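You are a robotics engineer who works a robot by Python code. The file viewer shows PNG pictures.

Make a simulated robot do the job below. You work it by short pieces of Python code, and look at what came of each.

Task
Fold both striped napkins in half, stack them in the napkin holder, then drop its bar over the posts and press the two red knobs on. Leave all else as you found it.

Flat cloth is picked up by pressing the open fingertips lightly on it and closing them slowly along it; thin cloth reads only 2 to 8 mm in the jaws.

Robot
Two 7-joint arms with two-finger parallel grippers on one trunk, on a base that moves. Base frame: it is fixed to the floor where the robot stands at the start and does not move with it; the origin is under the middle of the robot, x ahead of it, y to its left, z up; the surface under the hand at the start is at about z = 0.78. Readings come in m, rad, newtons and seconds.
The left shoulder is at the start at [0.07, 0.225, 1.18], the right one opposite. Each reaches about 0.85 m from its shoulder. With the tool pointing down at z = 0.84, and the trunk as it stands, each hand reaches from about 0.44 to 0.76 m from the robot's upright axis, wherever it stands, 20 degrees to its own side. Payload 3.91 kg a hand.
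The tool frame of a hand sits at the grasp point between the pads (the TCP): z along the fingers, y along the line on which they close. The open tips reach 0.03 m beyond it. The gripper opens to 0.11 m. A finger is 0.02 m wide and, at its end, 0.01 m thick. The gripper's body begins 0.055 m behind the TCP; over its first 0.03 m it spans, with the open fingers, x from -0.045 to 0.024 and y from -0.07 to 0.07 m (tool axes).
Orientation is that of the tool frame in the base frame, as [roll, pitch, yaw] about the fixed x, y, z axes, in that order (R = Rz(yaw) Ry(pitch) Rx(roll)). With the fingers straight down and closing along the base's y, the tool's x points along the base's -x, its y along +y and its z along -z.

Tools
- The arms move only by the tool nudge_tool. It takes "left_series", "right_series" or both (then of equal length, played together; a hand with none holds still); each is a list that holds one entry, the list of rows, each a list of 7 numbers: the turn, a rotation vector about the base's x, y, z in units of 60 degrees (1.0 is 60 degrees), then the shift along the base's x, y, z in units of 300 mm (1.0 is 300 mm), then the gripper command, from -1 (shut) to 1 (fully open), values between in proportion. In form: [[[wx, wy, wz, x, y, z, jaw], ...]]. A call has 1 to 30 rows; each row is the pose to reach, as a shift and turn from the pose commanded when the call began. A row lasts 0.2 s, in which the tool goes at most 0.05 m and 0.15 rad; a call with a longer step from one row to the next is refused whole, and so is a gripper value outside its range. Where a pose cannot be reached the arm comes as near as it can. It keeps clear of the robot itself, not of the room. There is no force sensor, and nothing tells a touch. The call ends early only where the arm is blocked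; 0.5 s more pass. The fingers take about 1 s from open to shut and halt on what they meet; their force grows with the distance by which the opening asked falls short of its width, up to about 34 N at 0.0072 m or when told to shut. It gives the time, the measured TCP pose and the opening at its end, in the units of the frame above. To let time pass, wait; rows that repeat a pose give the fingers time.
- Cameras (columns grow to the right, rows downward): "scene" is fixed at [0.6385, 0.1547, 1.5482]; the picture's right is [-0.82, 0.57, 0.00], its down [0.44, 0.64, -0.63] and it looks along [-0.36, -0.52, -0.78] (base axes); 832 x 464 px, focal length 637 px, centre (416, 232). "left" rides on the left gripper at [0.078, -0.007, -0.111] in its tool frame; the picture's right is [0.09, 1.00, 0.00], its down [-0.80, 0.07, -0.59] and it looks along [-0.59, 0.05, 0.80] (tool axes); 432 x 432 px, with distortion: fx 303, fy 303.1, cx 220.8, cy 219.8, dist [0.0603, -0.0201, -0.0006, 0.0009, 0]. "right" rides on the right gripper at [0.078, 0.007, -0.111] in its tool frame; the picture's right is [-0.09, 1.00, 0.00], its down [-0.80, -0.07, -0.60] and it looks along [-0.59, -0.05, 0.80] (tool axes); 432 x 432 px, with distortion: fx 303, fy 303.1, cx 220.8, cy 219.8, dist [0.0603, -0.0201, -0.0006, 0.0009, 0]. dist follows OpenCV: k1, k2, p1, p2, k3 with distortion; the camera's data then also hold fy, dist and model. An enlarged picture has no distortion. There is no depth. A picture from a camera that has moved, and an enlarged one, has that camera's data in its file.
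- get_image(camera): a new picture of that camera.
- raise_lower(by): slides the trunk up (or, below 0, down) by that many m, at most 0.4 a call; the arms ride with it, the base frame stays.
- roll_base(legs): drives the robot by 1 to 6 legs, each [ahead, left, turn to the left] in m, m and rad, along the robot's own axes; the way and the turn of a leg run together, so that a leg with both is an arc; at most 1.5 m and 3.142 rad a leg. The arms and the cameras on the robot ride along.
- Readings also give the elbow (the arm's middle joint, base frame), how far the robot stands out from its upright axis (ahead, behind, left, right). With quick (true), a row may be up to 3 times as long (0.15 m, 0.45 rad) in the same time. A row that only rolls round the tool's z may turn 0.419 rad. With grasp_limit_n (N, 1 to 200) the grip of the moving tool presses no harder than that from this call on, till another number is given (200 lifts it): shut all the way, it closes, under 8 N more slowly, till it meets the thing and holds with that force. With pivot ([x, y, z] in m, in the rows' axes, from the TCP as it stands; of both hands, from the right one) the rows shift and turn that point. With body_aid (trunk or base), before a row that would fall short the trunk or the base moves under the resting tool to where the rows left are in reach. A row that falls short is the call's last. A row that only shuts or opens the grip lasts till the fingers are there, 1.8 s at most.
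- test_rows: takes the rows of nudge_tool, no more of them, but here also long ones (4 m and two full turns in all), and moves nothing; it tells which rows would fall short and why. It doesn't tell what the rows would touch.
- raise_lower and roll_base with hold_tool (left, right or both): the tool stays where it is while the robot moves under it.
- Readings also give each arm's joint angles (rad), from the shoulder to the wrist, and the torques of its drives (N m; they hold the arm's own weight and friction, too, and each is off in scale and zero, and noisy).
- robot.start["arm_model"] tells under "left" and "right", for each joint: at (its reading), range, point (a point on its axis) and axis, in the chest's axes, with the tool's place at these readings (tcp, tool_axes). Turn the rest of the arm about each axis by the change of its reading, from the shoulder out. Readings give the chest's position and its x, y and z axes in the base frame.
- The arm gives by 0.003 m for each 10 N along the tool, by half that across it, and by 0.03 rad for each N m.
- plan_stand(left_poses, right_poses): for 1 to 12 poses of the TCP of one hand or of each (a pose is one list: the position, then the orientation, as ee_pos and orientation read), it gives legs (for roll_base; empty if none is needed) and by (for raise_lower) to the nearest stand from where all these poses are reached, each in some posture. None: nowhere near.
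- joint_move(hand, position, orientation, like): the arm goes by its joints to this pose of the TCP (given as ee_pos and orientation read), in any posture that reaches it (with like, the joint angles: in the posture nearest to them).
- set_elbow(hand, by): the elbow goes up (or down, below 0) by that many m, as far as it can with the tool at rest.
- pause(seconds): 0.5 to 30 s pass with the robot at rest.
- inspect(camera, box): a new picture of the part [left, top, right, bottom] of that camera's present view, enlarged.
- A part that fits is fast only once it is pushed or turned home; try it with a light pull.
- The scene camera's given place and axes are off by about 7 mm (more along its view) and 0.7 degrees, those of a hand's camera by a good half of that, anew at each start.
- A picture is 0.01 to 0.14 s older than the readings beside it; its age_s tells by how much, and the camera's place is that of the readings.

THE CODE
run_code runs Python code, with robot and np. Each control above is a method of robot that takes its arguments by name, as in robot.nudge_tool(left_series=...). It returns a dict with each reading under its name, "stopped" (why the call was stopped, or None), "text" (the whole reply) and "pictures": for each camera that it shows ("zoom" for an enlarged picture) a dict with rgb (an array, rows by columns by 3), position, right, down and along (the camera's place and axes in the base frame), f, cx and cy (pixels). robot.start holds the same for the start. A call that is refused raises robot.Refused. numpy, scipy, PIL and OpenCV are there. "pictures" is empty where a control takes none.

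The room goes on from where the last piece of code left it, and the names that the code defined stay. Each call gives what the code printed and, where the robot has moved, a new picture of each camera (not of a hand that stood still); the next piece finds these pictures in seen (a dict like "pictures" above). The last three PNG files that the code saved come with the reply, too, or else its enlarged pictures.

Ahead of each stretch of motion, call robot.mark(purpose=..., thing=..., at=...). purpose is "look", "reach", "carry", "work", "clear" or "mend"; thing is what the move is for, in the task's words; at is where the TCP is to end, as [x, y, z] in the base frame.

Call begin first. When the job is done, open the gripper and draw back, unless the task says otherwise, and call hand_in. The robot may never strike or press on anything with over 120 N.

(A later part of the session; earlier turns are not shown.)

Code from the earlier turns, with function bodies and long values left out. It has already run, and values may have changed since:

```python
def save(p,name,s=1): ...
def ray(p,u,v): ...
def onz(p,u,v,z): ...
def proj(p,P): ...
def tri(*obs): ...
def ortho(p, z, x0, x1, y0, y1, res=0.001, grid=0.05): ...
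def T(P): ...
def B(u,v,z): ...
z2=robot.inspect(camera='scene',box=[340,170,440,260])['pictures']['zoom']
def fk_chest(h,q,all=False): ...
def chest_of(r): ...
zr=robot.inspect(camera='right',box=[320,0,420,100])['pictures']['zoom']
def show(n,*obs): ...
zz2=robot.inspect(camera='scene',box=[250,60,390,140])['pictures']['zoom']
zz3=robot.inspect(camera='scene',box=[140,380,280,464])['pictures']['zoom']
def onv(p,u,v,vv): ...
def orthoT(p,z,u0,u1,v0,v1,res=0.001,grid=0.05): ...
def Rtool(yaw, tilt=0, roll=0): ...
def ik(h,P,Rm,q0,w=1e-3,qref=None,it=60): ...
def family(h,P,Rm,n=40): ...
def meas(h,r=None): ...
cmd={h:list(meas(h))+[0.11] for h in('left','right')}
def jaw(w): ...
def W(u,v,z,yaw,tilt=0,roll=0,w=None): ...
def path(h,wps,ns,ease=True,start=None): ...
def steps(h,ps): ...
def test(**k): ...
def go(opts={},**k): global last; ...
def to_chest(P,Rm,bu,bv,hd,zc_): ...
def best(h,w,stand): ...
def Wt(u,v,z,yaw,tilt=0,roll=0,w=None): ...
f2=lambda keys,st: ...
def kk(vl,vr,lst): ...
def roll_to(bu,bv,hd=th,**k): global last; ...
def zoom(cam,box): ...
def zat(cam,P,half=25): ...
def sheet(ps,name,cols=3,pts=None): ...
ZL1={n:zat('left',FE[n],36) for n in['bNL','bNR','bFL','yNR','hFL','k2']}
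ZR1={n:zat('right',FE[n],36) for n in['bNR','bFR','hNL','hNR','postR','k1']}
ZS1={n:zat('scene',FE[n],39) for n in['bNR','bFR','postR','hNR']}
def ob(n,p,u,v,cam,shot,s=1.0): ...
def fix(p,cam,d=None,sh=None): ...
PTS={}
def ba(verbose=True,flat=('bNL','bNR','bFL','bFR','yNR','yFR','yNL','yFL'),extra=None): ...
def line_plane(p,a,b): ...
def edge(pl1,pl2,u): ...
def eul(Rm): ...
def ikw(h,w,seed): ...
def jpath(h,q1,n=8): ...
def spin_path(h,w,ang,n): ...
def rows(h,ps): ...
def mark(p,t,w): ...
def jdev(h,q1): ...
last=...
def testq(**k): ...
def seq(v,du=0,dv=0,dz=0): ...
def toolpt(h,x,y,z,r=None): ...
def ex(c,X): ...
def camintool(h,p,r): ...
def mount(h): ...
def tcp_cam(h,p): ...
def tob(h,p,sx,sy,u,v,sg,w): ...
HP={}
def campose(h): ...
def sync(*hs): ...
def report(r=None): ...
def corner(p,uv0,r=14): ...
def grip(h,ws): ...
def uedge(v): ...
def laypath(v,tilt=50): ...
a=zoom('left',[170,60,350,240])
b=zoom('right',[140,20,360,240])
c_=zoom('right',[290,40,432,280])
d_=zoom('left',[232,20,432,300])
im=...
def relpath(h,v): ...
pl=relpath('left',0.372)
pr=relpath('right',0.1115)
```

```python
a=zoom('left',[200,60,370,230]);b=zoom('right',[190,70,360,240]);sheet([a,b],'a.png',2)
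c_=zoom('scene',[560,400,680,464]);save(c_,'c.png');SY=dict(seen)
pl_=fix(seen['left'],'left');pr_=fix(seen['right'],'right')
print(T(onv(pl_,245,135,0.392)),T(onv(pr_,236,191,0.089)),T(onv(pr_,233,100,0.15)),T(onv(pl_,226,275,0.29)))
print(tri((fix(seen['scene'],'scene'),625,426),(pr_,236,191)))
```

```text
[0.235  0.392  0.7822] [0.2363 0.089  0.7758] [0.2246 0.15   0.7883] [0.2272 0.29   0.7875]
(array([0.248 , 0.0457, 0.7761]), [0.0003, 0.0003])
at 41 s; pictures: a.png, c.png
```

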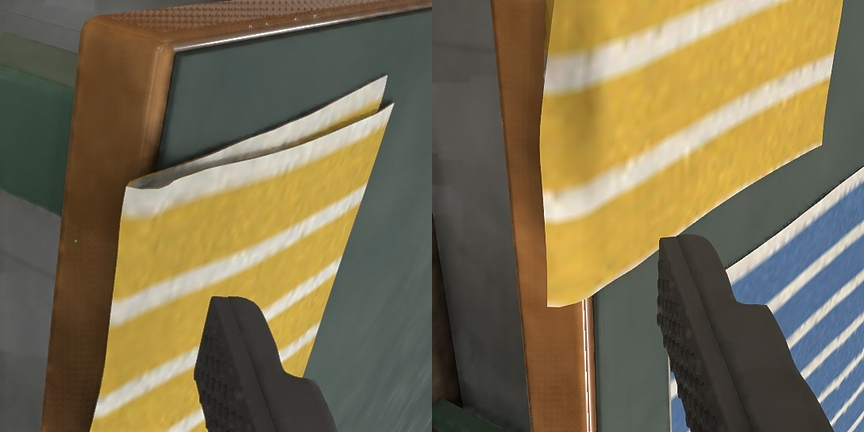

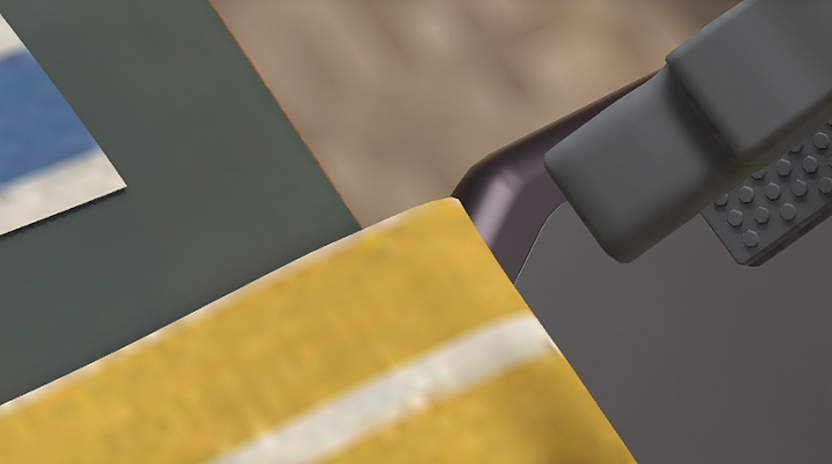

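```python
bL=(0.443,0.034);bR=(0.439,-0.2225)
mark('reach','blue striped napkin',Wt(*bR,0.7795,-90))
roll_to(-0.10,-0.112)
def appr(h,u,v):
    v0=T(cmd[h][0])[1]
    return path(h,[Wt(0.25,(v0*3+v)/4,0.835,-90,36),Wt(u-0.025,v,0.845,-90,6),Wt(u,v,0.80,-90,0),Wt(u,v,0.7795,-90,0,w=0.06)],[4,7,4,4])
pl=appr('left',*bL);pr=appr('right',*bR);print(testq(left=pl,right=pr),steps('left',pl),steps('right',pr))
for p,Rm,w in pr: print(T(p+0.03*Rm[:,2]).round(3),'low finger',T(p+Rm@[0,-0.04,0.03]).round(3),T(p+Rm@[0,0.04,0.03]).round(3),'body',T(p+Rm@[0,-0.07,-0.055]).round(3))
```

```text
leg [ 0.0049 -0.3333  0.    ]
t 43.5 stopped None chest [-0.0962 -0.1168  1.3296]
left TCP [0.1925 0.032  0.8099] tip [0.2147 0.0318 0.7897] err mm [0. 0. 0.] rot err [0. 0. 0.] open 0.0598 
   q [0.611, 0.635, -2.337, 1.803, 1.445, -0.967, -0.675] elbow [0.11 0.27 1.12] tau [4.86, 0.91, 1.69, 6.06, 0.78, 0.52, -0.07]
right TCP [ 0.1898 -0.2275  0.8095] tip [ 0.2121 -0.2276  0.7894] err mm [0. 0. 0.] rot err [0. 0. 0.] open 0.06 
   q [-0.033, 0.628, -1.504, 1.801, 1.185, -0.646, 2.08] elbow [-0.04 -0.51  1.08] tau [1.55, 2.17, 1.41, 7.65, 0.76, 0.7, 0.11]
['every row is in reach'] (np.float64(0.0329), 0.088) (np.float64(0.032), 0.088)
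[ 0.216 -0.227  0.796] low finger [ 0.188 -0.227  0.767] [ 0.243 -0.227  0.825] body [ 0.106 -0.227  0.803]
[ 0.225 -0.227  0.811] low finger [ 0.196 -0.227  0.783] [ 0.253 -0.227  0.838] body [ 0.115 -0.227  0.824]
[ 0.237 -0.227  0.826] low finger [ 0.206 -0.227  0.801] [ 0.267 -0.227  0.852] body [ 0.129 -0.227  0.847]
[ 0.25  -0.226  0.835] low finger [ 0.218 -0.226  0.811] [ 0.282 -0.226  0.859] body [ 0.143 -0.226  0.863]
[ 0.268 -0.226  0.838] low finger [ 0.234 -0.226  0.816] [ 0.301 -0.226  0.859] body [ 0.163 -0.226  0.873]
[ 0.292 -0.225  0.84 ] low finger [ 0.257 -0.225  0.821] [ 0.328 -0.225  0.858] body [ 0.191 -0.225  0.883]
[ 0.321 -0.224  0.842] low finger [ 0.284 -0.224  0.826] [ 0.358 -0.224  0.857] body [ 0.223 -0.224  0.894]
[ 0.35  -0.224  0.843] low finger [ 0.312 -0.224  0.831] [ 0.388 -0.224  0.855] body [ 0.258 -0.224  0.903]
[ 0.377 -0.223  0.844] low finger [ 0.338 -0.223  0.835] [ 0.416 -0.223  0.853] body [ 0.29  -0.223  0.912]
[ 0.4   -0.223  0.845] low finger [ 0.36  -0.223  0.839] [ 0.439 -0.223  0.851] body [ 0.317 -0.223  0.918]
[ 0.414 -0.222  0.845] low finger [ 0.374 -0.222  0.841] [ 0.454 -0.222  0.849] body [ 0.335 -0.222  0.922]
[ 0.423 -0.222  0.839] low finger [ 0.383 -0.222  0.837] [ 0.463 -0.222  0.842] body [ 0.348 -0.222  0.919]
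[ 0.431 -0.222  0.826] low finger [ 0.391 -0.222  0.825] [ 0.471 -0.222  0.827] body [ 0.358 -0.222  0.909]
[ 0.437 -0.222  0.811] low finger [ 0.397 -0.222  0.811] [ 0.477 -0.222  0.811] body [ 0.366 -0.222  0.895]
[ 0.439 -0.222  0.8  ] low finger [ 0.399 -0.222  0.8  ] [ 0.479 -0.222  0.8  ] body [ 0.369 -0.222  0.885]
[ 0.439 -0.222  0.793] low finger [ 0.399 -0.222  0.793] [ 0.479 -0.222  0.793] body [ 0.369 -0.222  0.878]
[ 0.439 -0.222  0.786] low finger [ 0.399 -0.222  0.786] [ 0.479 -0.222  0.786] body [ 0.369 -0.222  0.871]
[ 0.439 -0.222  0.781] low finger [ 0.399 -0.222  0.781] [ 0.479 -0.222  0.781] body [ 0.369 -0.222  0.866]
[ 0.439 -0.222  0.78 ] low finger [ 0.399 -0.222  0.78 ] [ 0.479 -0.222  0.78 ] body [ 0.369 -0.222  0.864]
at 43 s; pictures: scene, right, left
```

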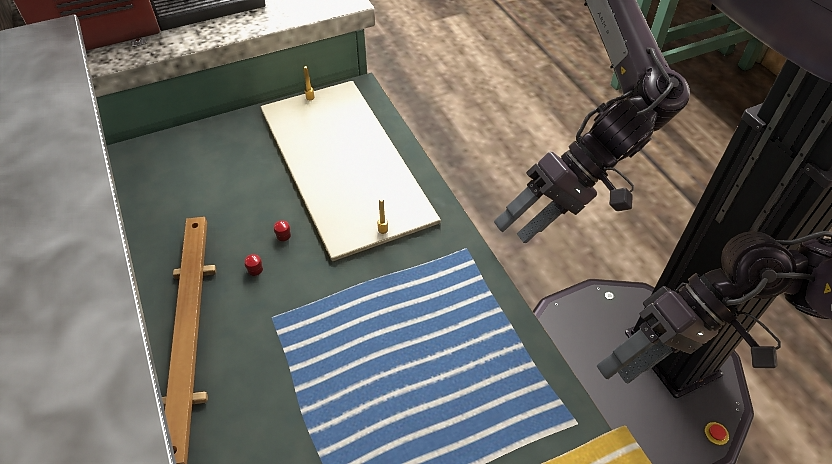

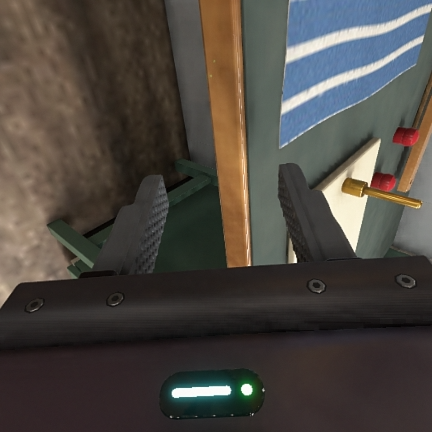

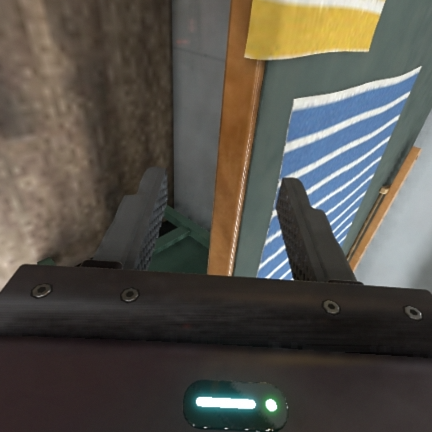

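```python
ZR4={'postL':zoom('right',[336,146,432,242]),'k':zoom('right',[360,110,432,182]),'bNR':zat('right',PTS['bNR'],36)}
ZL4={'bar':zoom('left',[350,130,432,212]),'bNL':zat('left',PTS['bNL'],36),'bFL':zat('left',PTS['bFL'],36)}
sheet([fix(p,p['cam']) for p in list(ZR4.values())+list(ZL4.values())],'a.png',3,list(PTS.values()))
print('bNR',corner(ZR4['bNR'],proj(fix(ZR4['bNR'],'right'),PTS['bNR']),20),[corner(ZL4[n],proj(fix(ZL4[n],'left'),PTS[n]),20) for n in('bNL','bFL')])
```

```text
bNR [192.9674 240.1656] [array([217.0936, 248.7252], dtype=float32), array([368.0297, 233.205 ], dtype=float32)]
at 43 s; pictures: a.png
```

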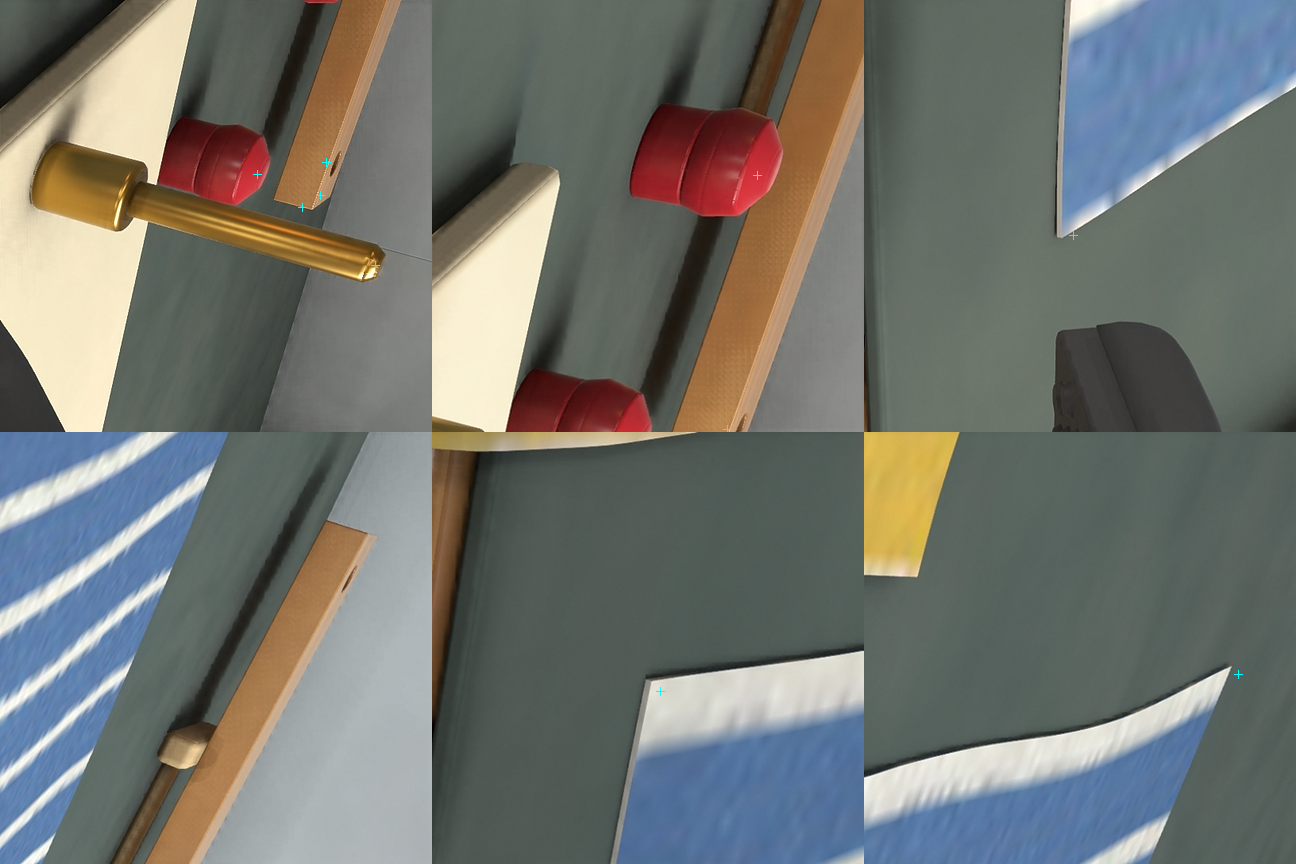

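```python
ob('postL',ZR4['postL'],376,264,'right','r4',2);ob('bNR',ZR4['bNR'],199,236,'right','r4',1.5);ob('bNL',ZL4['bNL'],219,250,'left','l4',1.5);ob('bFL',ZL4['bFL'],367,235,'left','l4',1.5)
ob('barNR',ZR4['postL'],312,210,'right','r4',2);ob('holeR',ZR4['postL'],336,163,'right','r4',2);ob('holeL',ZL4['bar'],350,147,'left','l4',2);ob('holeL',zz3,214,384,'scene','s',3)
ob('k2',ZR4['k'],346,168,'right','r4',4);ob('k1',ZR4['postL'],266,170,'right','r4',4)
ba(extra=ex)
go(left=pl,right=pr);
```

```text
scene [-0.0038  0.0059  0.011   0.0019  0.007   0.0062] sd [0.0025 0.0021 0.0011 0.0022 0.0026 0.0014]
left [-0.     -0.0027 -0.0033  0.0035 -0.0098  0.002 ] sd [0.0004 0.0004 0.0007 0.0015 0.0016 0.0015]
right [ 0.0004 -0.0011 -0.0027  0.0056 -0.0006  0.0071] sd [0.0005 0.0004 0.0007 0.0014 0.0015 0.0015]
bFL [0.5894 0.056  0.7802] sd [0.0007 0.0005 0.0007]
bFR [ 0.5848 -0.2442  0.7805] sd [0.0005 0.0005 0.0007]
bNL [0.2887 0.0636 0.7805] sd [0.0004 0.0004 0.0005]
bNR [ 0.2839 -0.2368  0.7802] sd [0.0004 0.0004 0.0005]
barFR [ 0.6503 -0.4492  0.805 ] sd [0.0007 0.0007 0.0009]
barNR [ 0.624 -0.441  0.805] sd [0.0007 0.0008 0.0009]
holeL [ 0.7408 -0.1029  0.8052] sd [0.0009 0.001  0.0011]
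holeR [ 0.6419 -0.4302  0.8053] sd [0.0007 0.0007 0.0008]
k1 [ 0.5249 -0.3771  0.8063] sd [0.0005 0.0005 0.0008]
k2 [ 0.581  -0.3335  0.8053] sd [0.0006 0.0005 0.0007]
postL [ 0.3867 -0.3132  0.8583] sd [0.0004 0.0004 0.0006]
postR [ 0.3832 -0.655   0.859 ] sd [0.0008 0.0009 0.0011]
tNR [ 0.2474 -0.6923  0.7801] sd [0.0009 0.0014 0.0018]
yFR [0.5889 0.0894 0.7804] sd [0.0009 0.0006 0.0007]
yNR [0.2876 0.0968 0.7808] sd [0.0005 0.0004 0.0006]
rms 0.61 [('k2', 'r4', array([-2.9,  1.5]))]
t 47.5 stopped None chest [-0.0936 -0.1198  1.3311]
left TCP [0.4445 0.0322 0.8105] tip [0.4447 0.0322 0.7805] err mm [ 1.5 -1.8  1. ] rot err [ 0.    -0.005 -0.003] open 0.0598 
   q [0.857, 0.321, -1.051, 0.862, -1.237, -0.644, 0.251] elbow [0.2  0.18 1.15] tau [14.43, 0.05, 3.87, 3.81, -0.03, -0.17, -0.05]
right TCP [ 0.4386 -0.225   0.8129] tip [ 0.4386 -0.2251  0.7829] err mm [-0.4 -2.5  3.4] rot err [-0.005  0.     0.002] open 0.06 
   q [0.361, -0.079, -0.244, 1.103, -0.098, -1.471, 1.916] elbow [ 0.09 -0.31  1.06] tau [11.07, -3.32, 0.44, 6.39, -0.02, 0.45, 0.03]
at 48 s; pictures: scene, right, left
```

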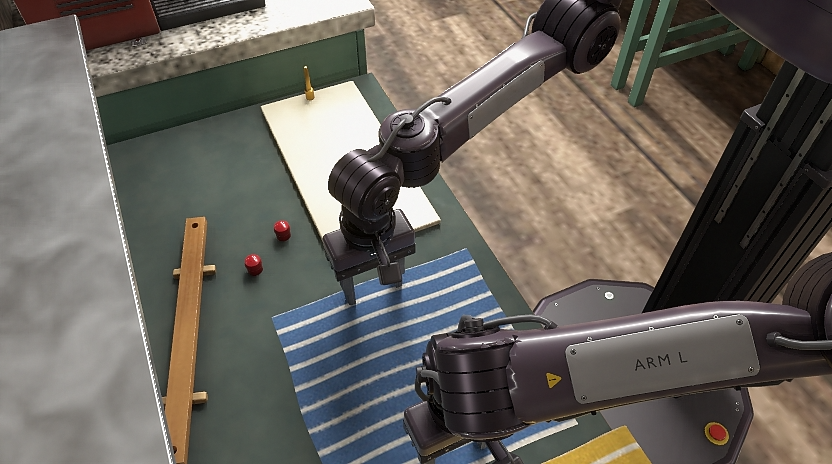

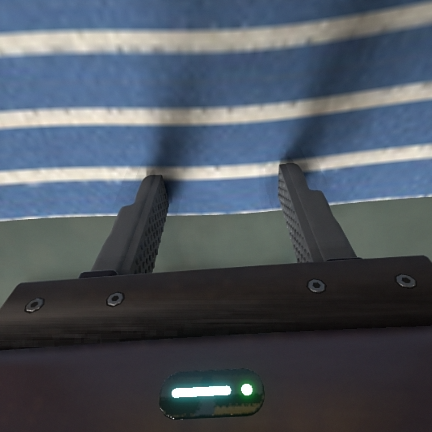

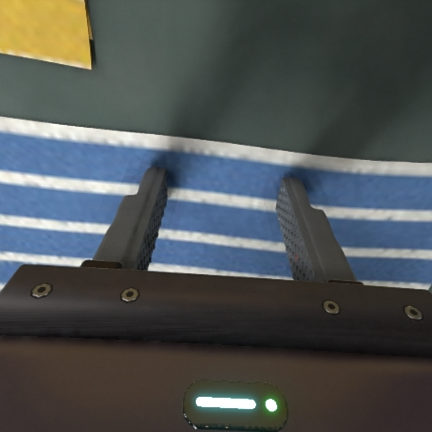

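```python
mark('work','blue striped napkin',cmd['right'][0])
ws=list(np.linspace(0.06,0,9)[1:])
go(left=grip('left',ws),right=grip('right',ws));
im=np.hstack([orthoT(fix(HP['left'],'left'),0.7815,0.24,0.64,-0.1,0.1,0.0005),orthoT(fix(robot.get_image(camera='scene')['pictures']['scene'],'scene'),0.7815,0.24,0.64,-0.3,0.1,0.0005)]);save(im,'b.png')
```

```text
t 53.8 stopped None chest [-0.093  -0.119   1.3306]
left TCP [0.4461 0.0322 0.8114] tip [0.4462 0.0321 0.7814] err mm [ 3.1 -1.8  1.9] rot err [-0.002 -0.006  0.002] open 0.0019 
   q [0.857, 0.323, -1.049, 0.864, -1.236, -0.644, 0.251] elbow [0.2  0.18 1.15] tau [12.96, 0.39, 3.49, 4.54, -0.4, 0.1, 0.02]
right TCP [ 0.4402 -0.2237  0.8112] tip [ 0.4403 -0.2236  0.7812] err mm [ 1.2 -1.2  1.7] rot err [ 0.004 -0.003 -0.001] open 0.0025 
   q [0.358, -0.082, -0.234, 1.11, -0.098, -1.468, 1.911] elbow [ 0.09 -0.32  1.06] tau [10.61, -1.79, 0.51, 6.71, 0.05, 0.14, 0.05]
at 54 s; pictures: scene, right, left, b.png
```

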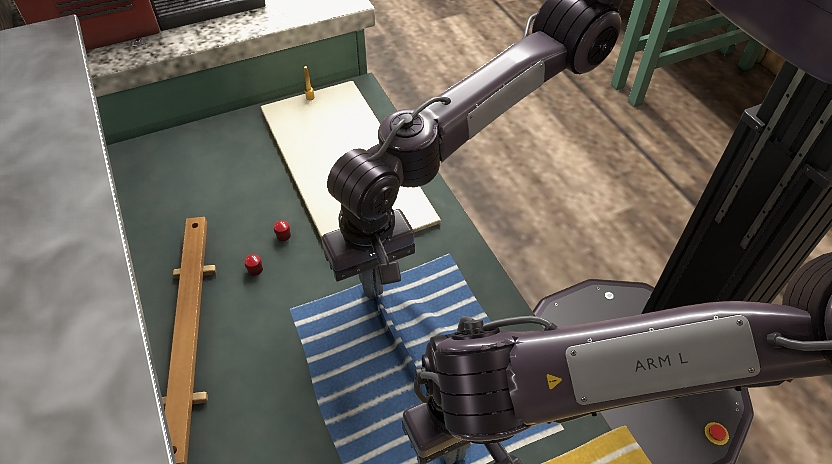

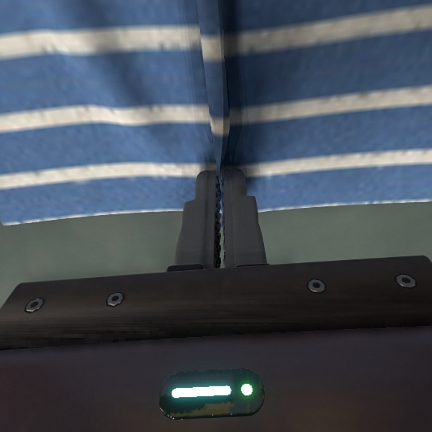

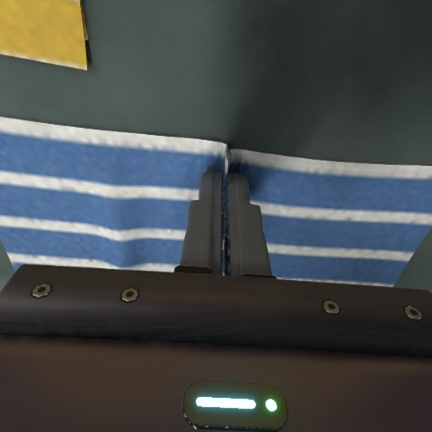

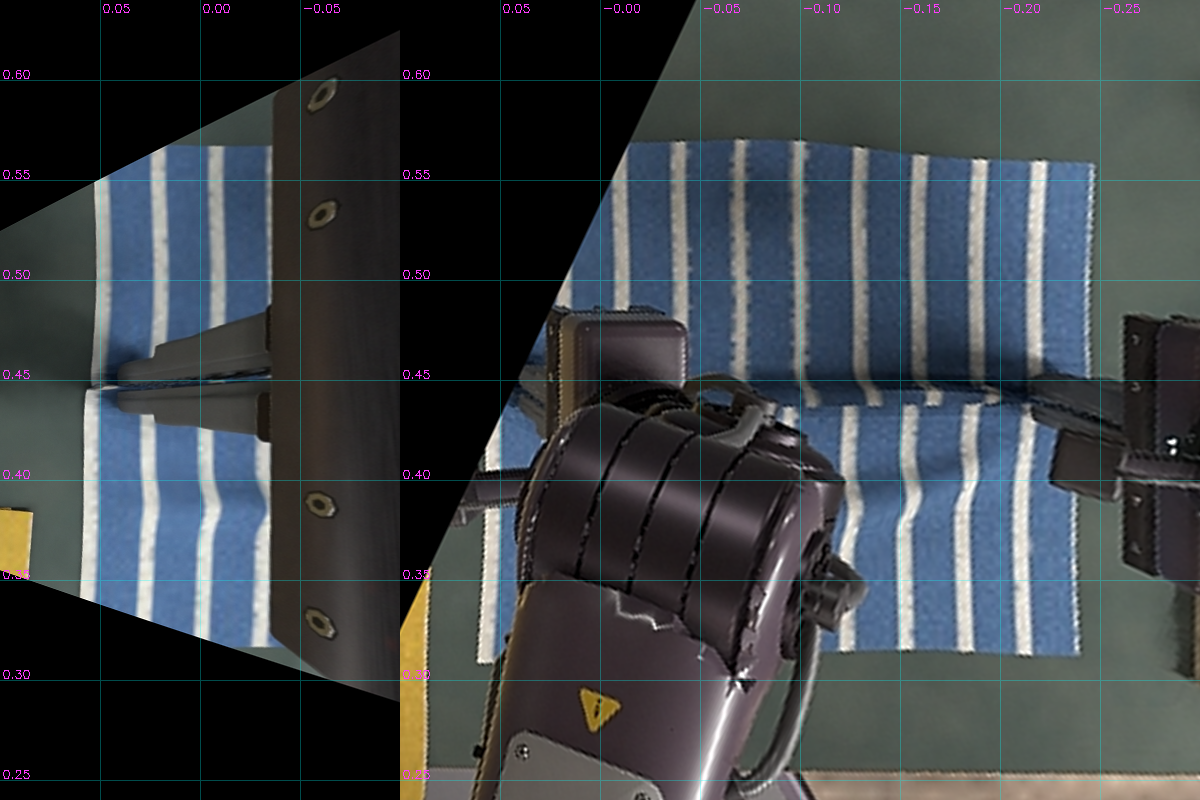

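```python
def foldpath(h,u,v):
    return path(h,[Wt(u,v,0.83,-90,w=0),Wt(0.428,v,0.928,-90)],[4,8])
pl=foldpath('left',0.444,0.034);pr=foldpath('right',0.439,-0.2225)
print(testq(left=pl,right=pr))
mark('work','blue striped napkin',Wt(uedge(-0.2225)+0.003,-0.2225,0.7875,-90,50))
go(left=pl,right=pr)
a=zoom('left',[170,70,290,190]);b=zoom('right',[120,0,320,200]);sheet([a,b],'a.png',2)
pl=path('left',laypath(0.034),[5,5,8]);pr=path('right',laypath(-0.2225),[5,5,8]);print(testq(left=pl,right=pr))
```

```text
['every row is in reach']
t 56.7 stopped None chest [-0.0926 -0.12    1.3296]
left TCP [0.4282 0.0326 0.9597] tip [0.4283 0.0326 0.9297] err mm [ 0.2 -1.4  1.7] rot err [-0.002 -0.002  0.001] open 0.0019 
   q [1.3, 0.55, -1.499, 1.382, -1.45, -0.216, 0.819] elbow [0.23 0.25 1.26] tau [16.41, 0.44, 7.75, 1.63, -0.2, -0.07, 0.02]
right TCP [ 0.4297 -0.2243  0.9585] tip [ 0.4298 -0.2242  0.9285] err mm [ 1.7 -1.8  0.5] rot err [ 0.004 -0.001 -0.002] open 0.0025 
   q [0.337, -0.11, -0.213, 1.536, -0.093, -1.883, 1.892] elbow [ 0.09 -0.31  1.05] tau [12.43, -3.27, -0.57, 8.55, 0.08, -0.01, 0.13]
['every row is in reach']
at 57 s; pictures: scene, right, left, a.png
```

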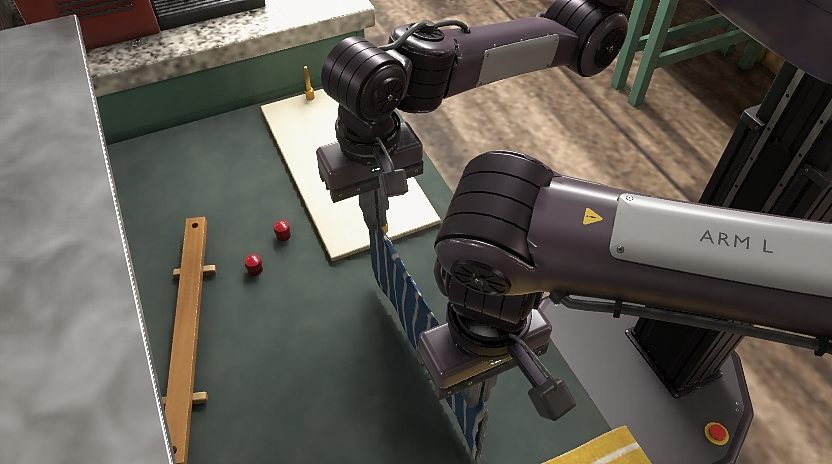

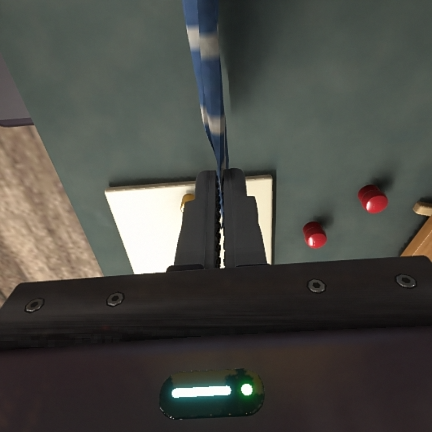

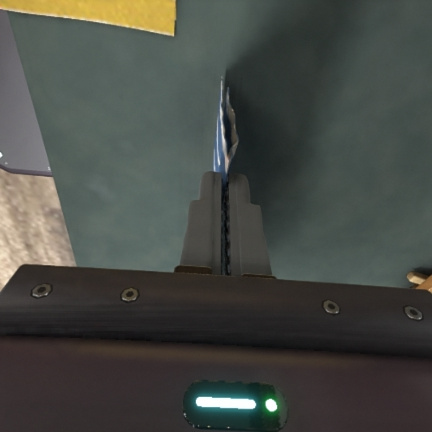

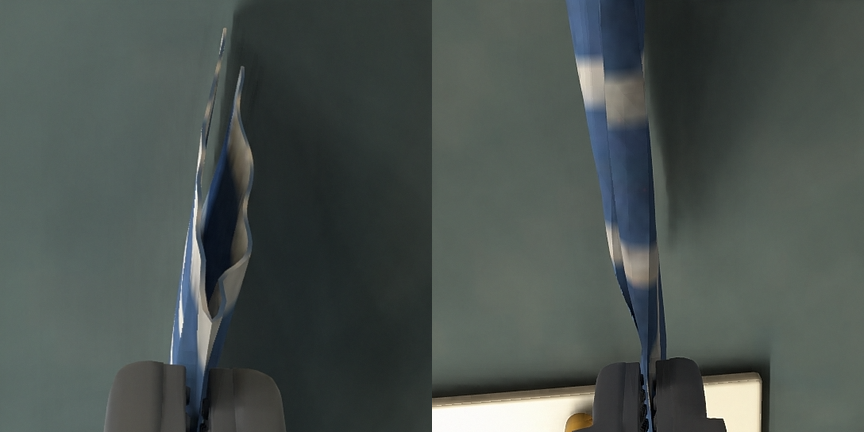

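```python
go(left=pl,right=pr)
sc1=robot.get_image(camera='scene')['pictures']['scene']
save(orthoT(fix(sc1,'scene'),0.783,0.2,0.45,-0.3,0.1,0.0004),'b.png')
```

```text
t 63.7 stopped None chest [-0.0951 -0.1184  1.3308]
left TCP [0.2333 0.0332 0.8081] tip [0.2563 0.0334 0.7889] err mm [ 1.5 -0.8  1.3] rot err [ 0.003 -0.002  0.004] open 0.0019 
   q [0.833, 0.538, -2.538, 1.749, 1.363, -1.107, -0.419] elbow [0.16 0.25 1.14] tau [6.78, 0.71, 1.9, 5.52, 0.89, 0.23, -0.02]
right TCP [ 0.2299 -0.2243  0.8071] tip [ 0.2528 -0.2243  0.7878] err mm [ 0.2 -1.8  0.3] rot err [-0.     0.001  0.   ] open 0.0025 
   q [0.126, 0.609, -1.593, 1.735, 1.154, -0.717, 2.183] elbow [ 0.   -0.5   1.07] tau [3.02, 1.54, 2.35, 7.18, 0.83, 0.59, 0.08]
at 64 s; pictures: scene, right, left, b.png
```

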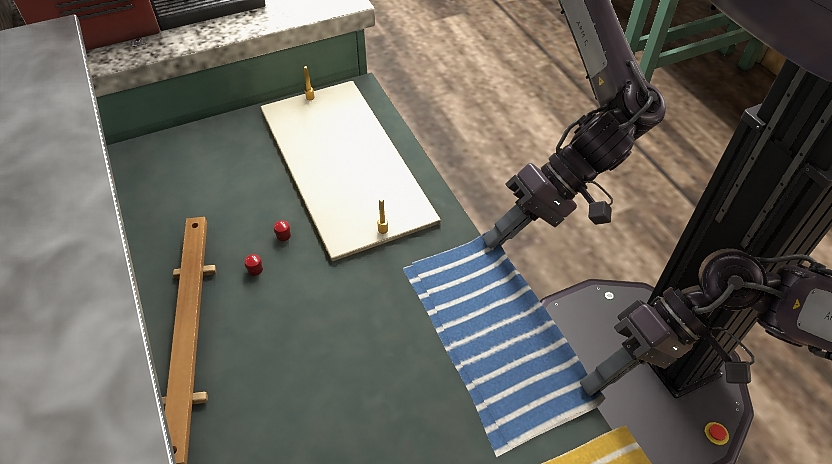

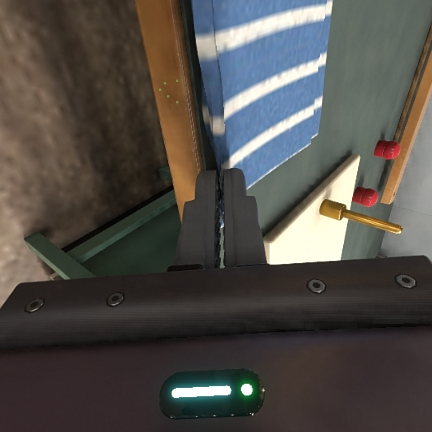

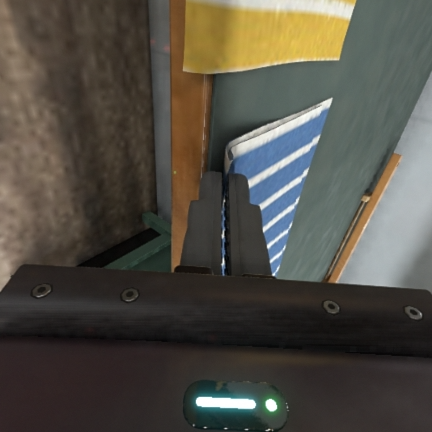

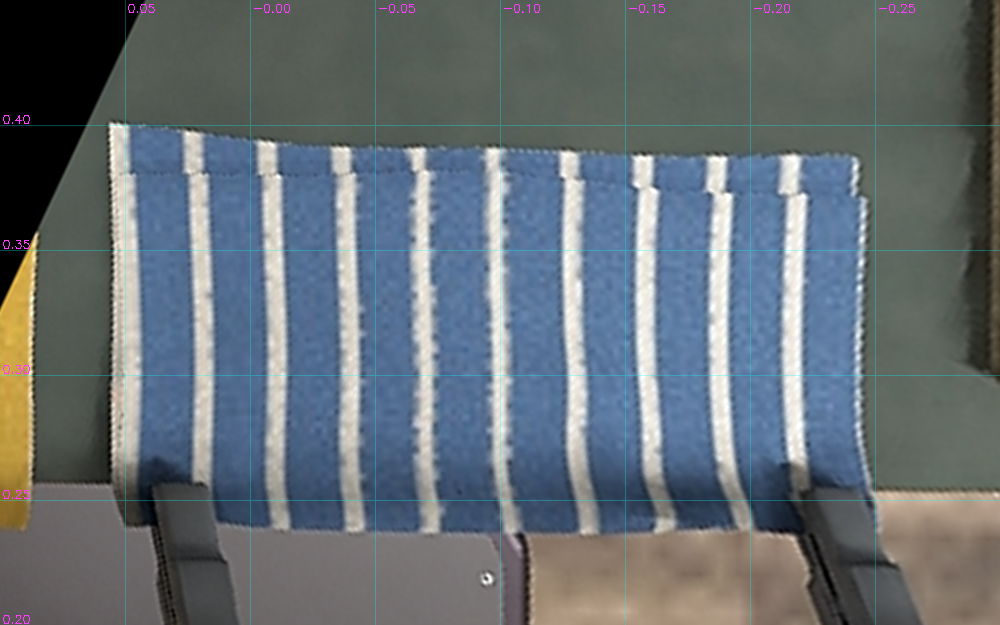

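```python
pl=relpath('left',0.034);pr=relpath('right',-0.2225);print(testq(left=pl,right=pr))
mark('clear','blue striped napkin',pr[-1])
go(left=pl,right=pr)
sc1=robot.get_image(camera='scene')['pictures']['scene']
save(orthoT(fix(sc1,'scene'),0.783,0.2,0.45,-0.3,0.1,0.0004),'b.png')
```

```text
['every row is in reach']
t 68.1 stopped None chest [-0.096  -0.1206  1.3315]
left TCP [0.1874 0.0332 0.8109] tip [0.2096 0.0333 0.7907] err mm [-0.1 -0.8  0.8] rot err [ 0.004  0.003 -0.001] open 0.0597 
   q [0.571, 0.648, -2.302, 1.805, 1.456, -0.944, -0.707] elbow [0.09 0.28 1.11] tau [4.68, 1.55, 1.14, 5.94, 0.7, 0.65, -0.03]
right TCP [ 0.1847 -0.2252  0.8104] tip [ 0.207  -0.2253  0.7903] err mm [-0.6 -2.7  0.3] rot err [ 0.001  0.001 -0.001] open 0.0601 
   q [0.061, 0.621, -1.641, 1.791, 1.258, -0.698, 2.11] elbow [-0.02 -0.5   1.08] tau [1.91, 1.73, 1.29, 7.05, 0.78, 0.65, 0.08]
at 68 s; pictures: scene, right, left, b.png
```

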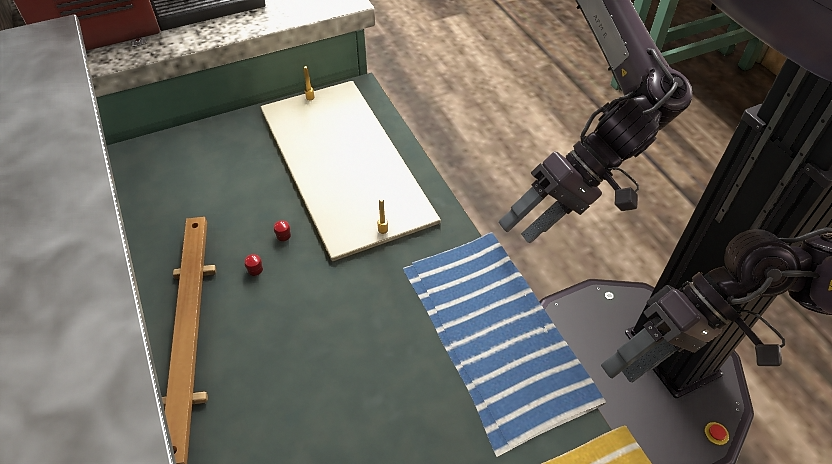

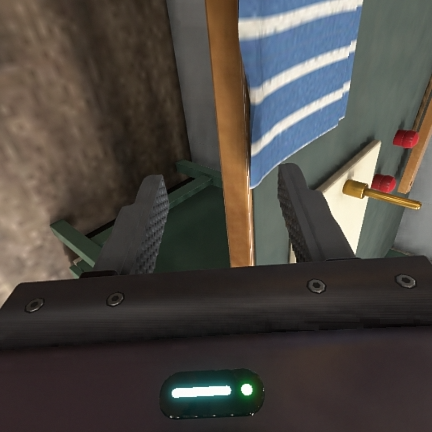

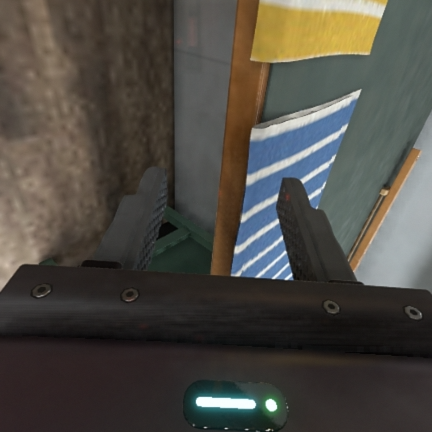

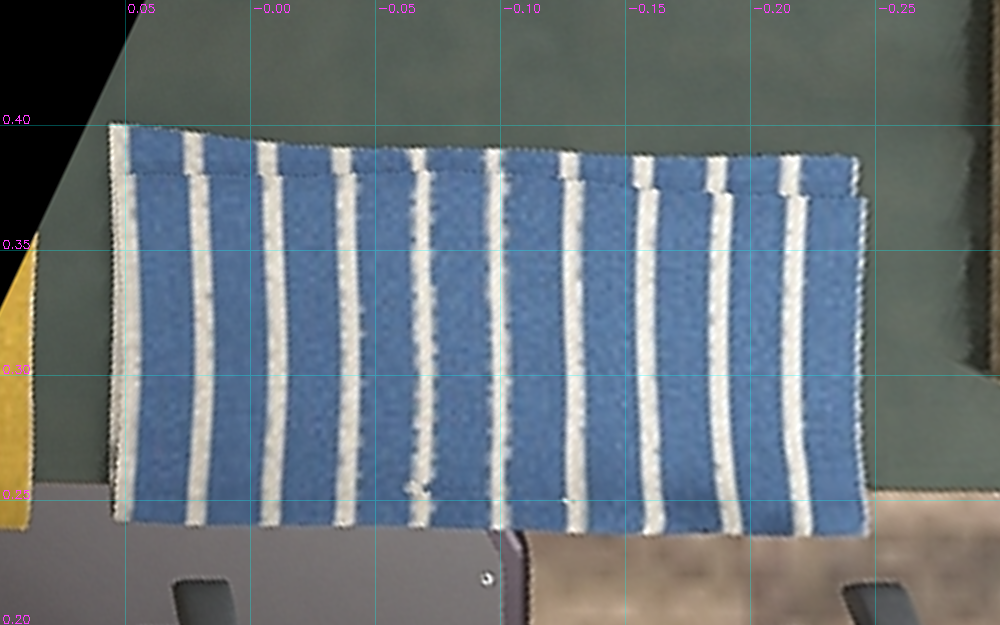

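```python
zb=zoom('right',[300,110,396,206]);sheet([zb],'a.png',1)
show('hFL',(fix(z2,'scene'),118,453),(fix(ZR4['k'],'right'),126,170),(fix(ZL1['hFL'],'left'),178,220))
show('hNL',(fix(z2,'scene'),674,255),(fix(ZR1['hNL'],'right'),207,217))
show('hNR',(fix(ZS1['hNR'],'scene'),416,232),(fix(ZR1['hNR'],'right'),245,217))
print('hFR',T(onz(fix(zz2,'scene'),75,268,0.792)))
show('collarL',(fix(z2,'scene'),378,267),(fix(zr,'right'),160,191),(fix(ZR4['postL'],'right'),134,196))
mark('reach','yellow striped napkin',Wt(uedge(0.1115)+0.002,0.1115,0.786,-90,50))
roll_to(-0.10,0.222)
```

```text
hFL [ 0.4148 -0.3765  0.7909] T [ 0.4749 -0.2971  0.7909] [0.0001, 0.0005, 0.0006]
hNL [ 0.2415 -0.3453  0.7895] T [ 0.2988 -0.2971  0.7895] [0.0001, 0.0001]
hNR [ 0.1719 -0.7124  0.7904] T [ 0.2954 -0.6707  0.7904] [0.0, 0.0]
hFR [ 0.4713 -0.6705  0.792 ]
collarL [ 0.3262 -0.3764  0.8115] T [ 0.3877 -0.3127  0.8115] [0.0006, 0.0008, 0.0003]
leg [-0.0043  0.3422  0.    ]
t 70.2 stopped None chest [-0.0969  0.2163  1.3315]
left TCP [0.1867 0.3663 0.8099] tip [0.209  0.3662 0.7898] err mm [0. 0. 0.] rot err [0. 0. 0.] open 0.0597 
   q [0.571, 0.648, -2.302, 1.803, 1.456, -0.946, -0.707] elbow [0.1  0.6  1.12] tau [4.44, 0.74, 1.62, 6.53, 0.78, 0.57, -0.12]
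right TCP [0.1836 0.108  0.8115] tip [0.2058 0.1079 0.7914] err mm [0. 0. 0.] rot err [0. 0. 0.] open 0.0601 
   q [0.061, 0.625, -1.641, 1.791, 1.257, -0.698, 2.114] elbow [-0.02 -0.17  1.08] tau [1.54, 2.42, 1.15, 7.17, 0.81, 0.71, 0.16]
at 70 s; pictures: scene, right, left, a.png
```

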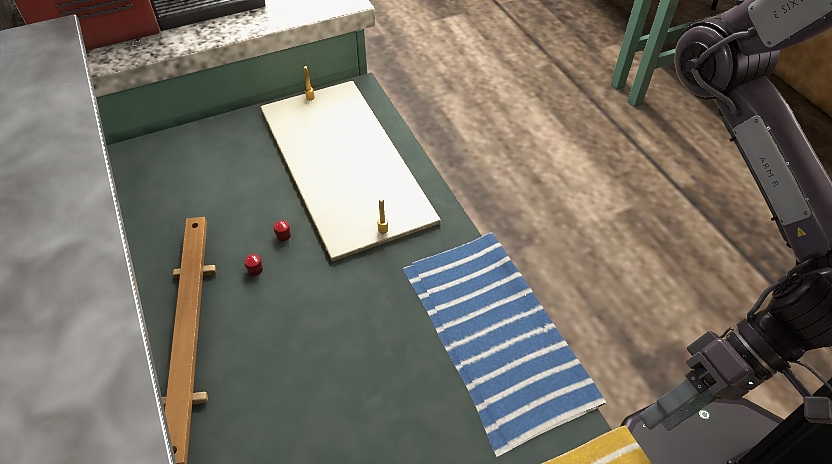

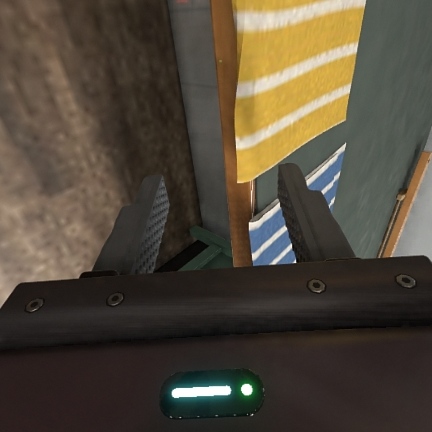

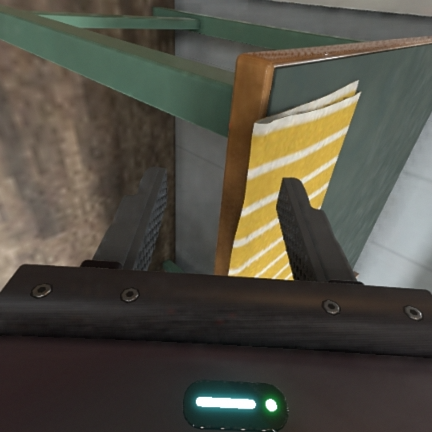

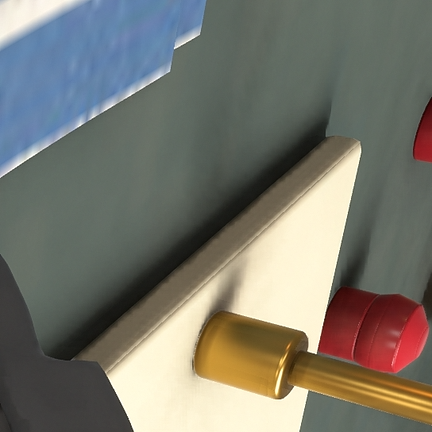

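```python
def regrip(h,v):
    u=uedge(v)+0.002
    return path(h,[Wt(u-0.002,v,0.7865,-90,50,w=0.052),Wt(u,v,0.7865,-90,50,w=0.03),Wt(u,v,0.7865,-90,50,w=0.0)],[6,2,1])
pl=regrip('left',0.371);pr=regrip('right',0.1115);print(testq(left=pl,right=pr))
mark('reach','folded yellow napkin',pr[-1])
go(left=pl,right=pr)
a=zoom('left',[170,60,350,240]);b=zoom('right',[140,20,360,240]);sheet([a,b],'a.png',2)
```

```text
['every row is in reach']
t 72.9 stopped None chest [-0.0976  0.2119  1.3316]
left TCP [0.2331 0.3688 0.8063] tip [0.256  0.3689 0.787 ] err mm [-0.6 -2.2  0.5] rot err [ 0.004  0.    -0.   ] open 0.0019 
   q [0.517, 0.73, -2.086, 1.766, 1.223, -0.866, -0.634] elbow [0.08 0.62 1.12] tau [5.26, 2.82, 2.54, 6.11, 0.73, 0.58, 0.02]
right TCP [0.232  0.1091 0.8061] tip [0.2549 0.1091 0.7868] err mm [ 0.5 -2.4  0.3] rot err [-0.003  0.001  0.002] open 0.0021 
   q [0.127, 0.597, -1.585, 1.719, 1.138, -0.717, 2.185] elbow [ 0.   -0.17  1.08] tau [3.68, 0.44, 2.27, 6.9, 0.75, 0.63, 0.11]
at 73 s; pictures: scene, right, left, a.png
```

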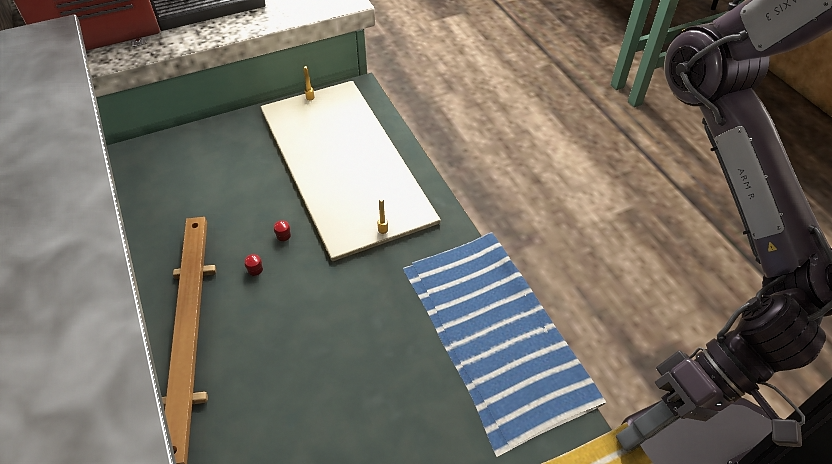

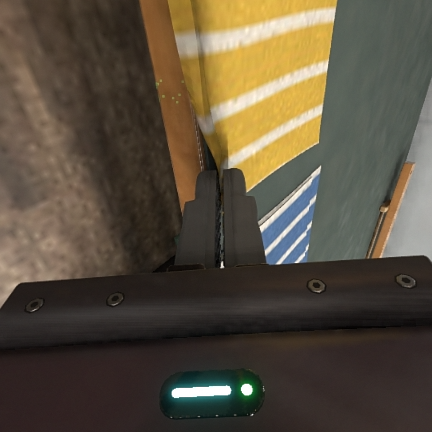

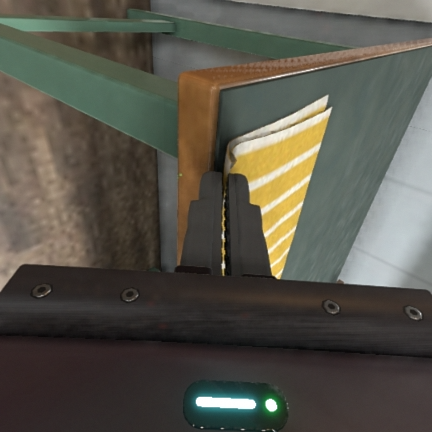

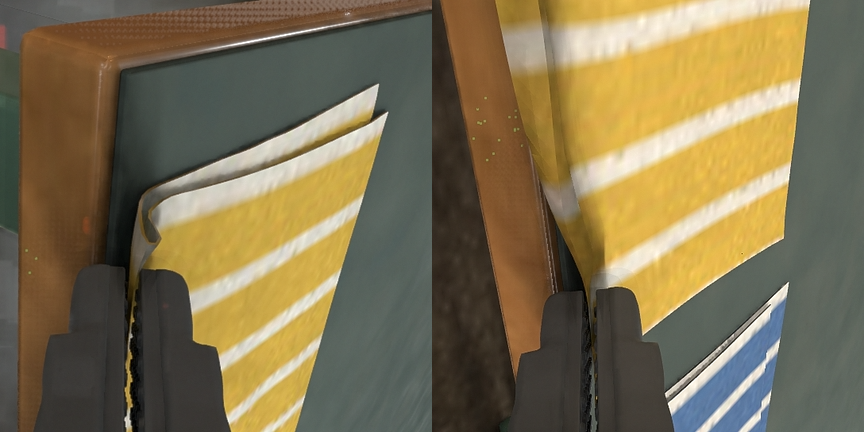

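```python
def liftpath(h,v,dv=-0.03):
    return path(h,[Wt(0.31,v,0.85,-90,32),Wt(0.39,v+dv*0.3,0.93,-90,18),Wt(0.468,v+dv,0.962,-90,15)],[6,5,6])
pl=liftpath('left',0.371);pr=liftpath('right',0.1115)
def holdlay(v,uend=0.326,zb=0.791,tilt=50):
    return [Wt(uend+0.142,v,zb+0.138,-90,15),Wt(uend+0.118,v,zb+0.108,-90,18),Wt(uend+0.06,v,zb+0.060,-90,32),Wt(uend,v,zb+0.0125,-90,tilt)]
print(testq(left=pl[::3]+[pl[-1]]+path('left',holdlay(0.341),[2,2,3,3],start=pl[-1]),right=pr[::3]+[pr[-1]]+path('right',holdlay(0.0815),[2,2,3,3],start=pr[-1])))
print(testq(left=pl,right=pr),steps('left',pl))
mark('carry','folded yellow napkin',Wt(0.326,-0.614,0.8035,-90,50))
go(left=pl,right=pr);
```

```text
['every row is in reach']
['every row is in reach'] (np.float64(0.0271), 0.069)
t 76.8 stopped None chest [-0.094   0.2121  1.3286]
left TCP [0.4602 0.3396 0.9911] tip [0.4682 0.3397 0.9622] err mm [ 0.  -1.4  0.1] rot err [ 0.004 -0.006 -0.001] open 0.0018 
   q [1.271, 0.562, -1.398, 1.506, -1.386, -0.469, 0.864] elbow [0.23 0.58 1.25] tau [16.2, -0.28, 7.94, 2.03, 0.12, -0.16, 0.0]
right TCP [0.4607 0.0794 0.9903] tip [0.4686 0.0794 0.9614] err mm [ 0.5 -2.1 -0.7] rot err [ 0.002 -0.004  0.002] open 0.0021 
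   q [0.311, -0.045, -0.183, 1.669, -0.209, -1.717, 1.955] elbow [0.08 0.   1.05] tau [11.93, -1.99, 0.36, 8.56, 0.16, 0.32, 0.15]
at 77 s; pictures: scene, right, left
```

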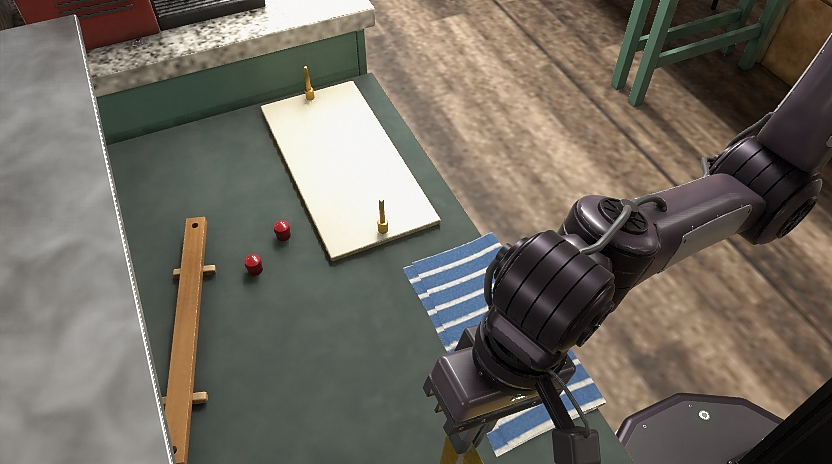

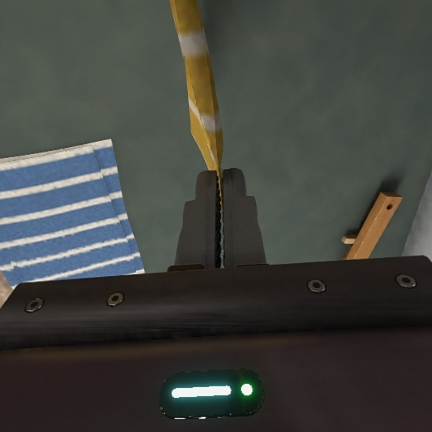

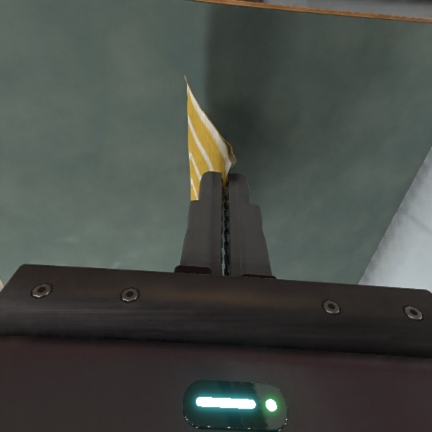

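```python
ZR5={'holeL':zat('right',PTS['holeL'],36)};sheet([fix(ZR5['holeL'],'right')],'a.png',1,[PTS['holeL']])
x,y,_=last['robot x, y, heading'];b=T(np.array([x,y,0]));print(b)
roll_to(b[0]-0.004,b[1]-0.696)
```

```text
[-0.0983  0.2095  0.    ]
leg [ 0.0017 -0.696   0.    ]
t 82.7 stopped None chest [-0.0967 -0.4551  1.33  ]
left TCP [ 0.4589 -0.3276  0.9904] tip [ 0.4668 -0.3274  0.9615] err mm [-0.1 -1.9  1.2] rot err [ 0.    -0.001 -0.   ] open 0.0018 
   q [1.269, 0.562, -1.398, 1.504, -1.384, -0.469, 0.864] elbow [ 0.22 -0.09  1.26] tau [15.83, -0.27, 8.1, 2.26, 0.26, -0.21, -0.04]
right TCP [ 0.459  -0.5872  0.9906] tip [ 0.4669 -0.5871  0.9616] err mm [ 0.1 -0.3 -0. ] rot err [ 0. -0. -0.] open 0.0021 
   q [0.311, -0.045, -0.183, 1.667, -0.208, -1.717, 1.955] elbow [ 0.08 -0.66  1.05] tau [12.71, -1.6, 0.31, 8.33, 0.09, 0.18, 0.1]
at 83 s; pictures: scene, right, left, a.png
```

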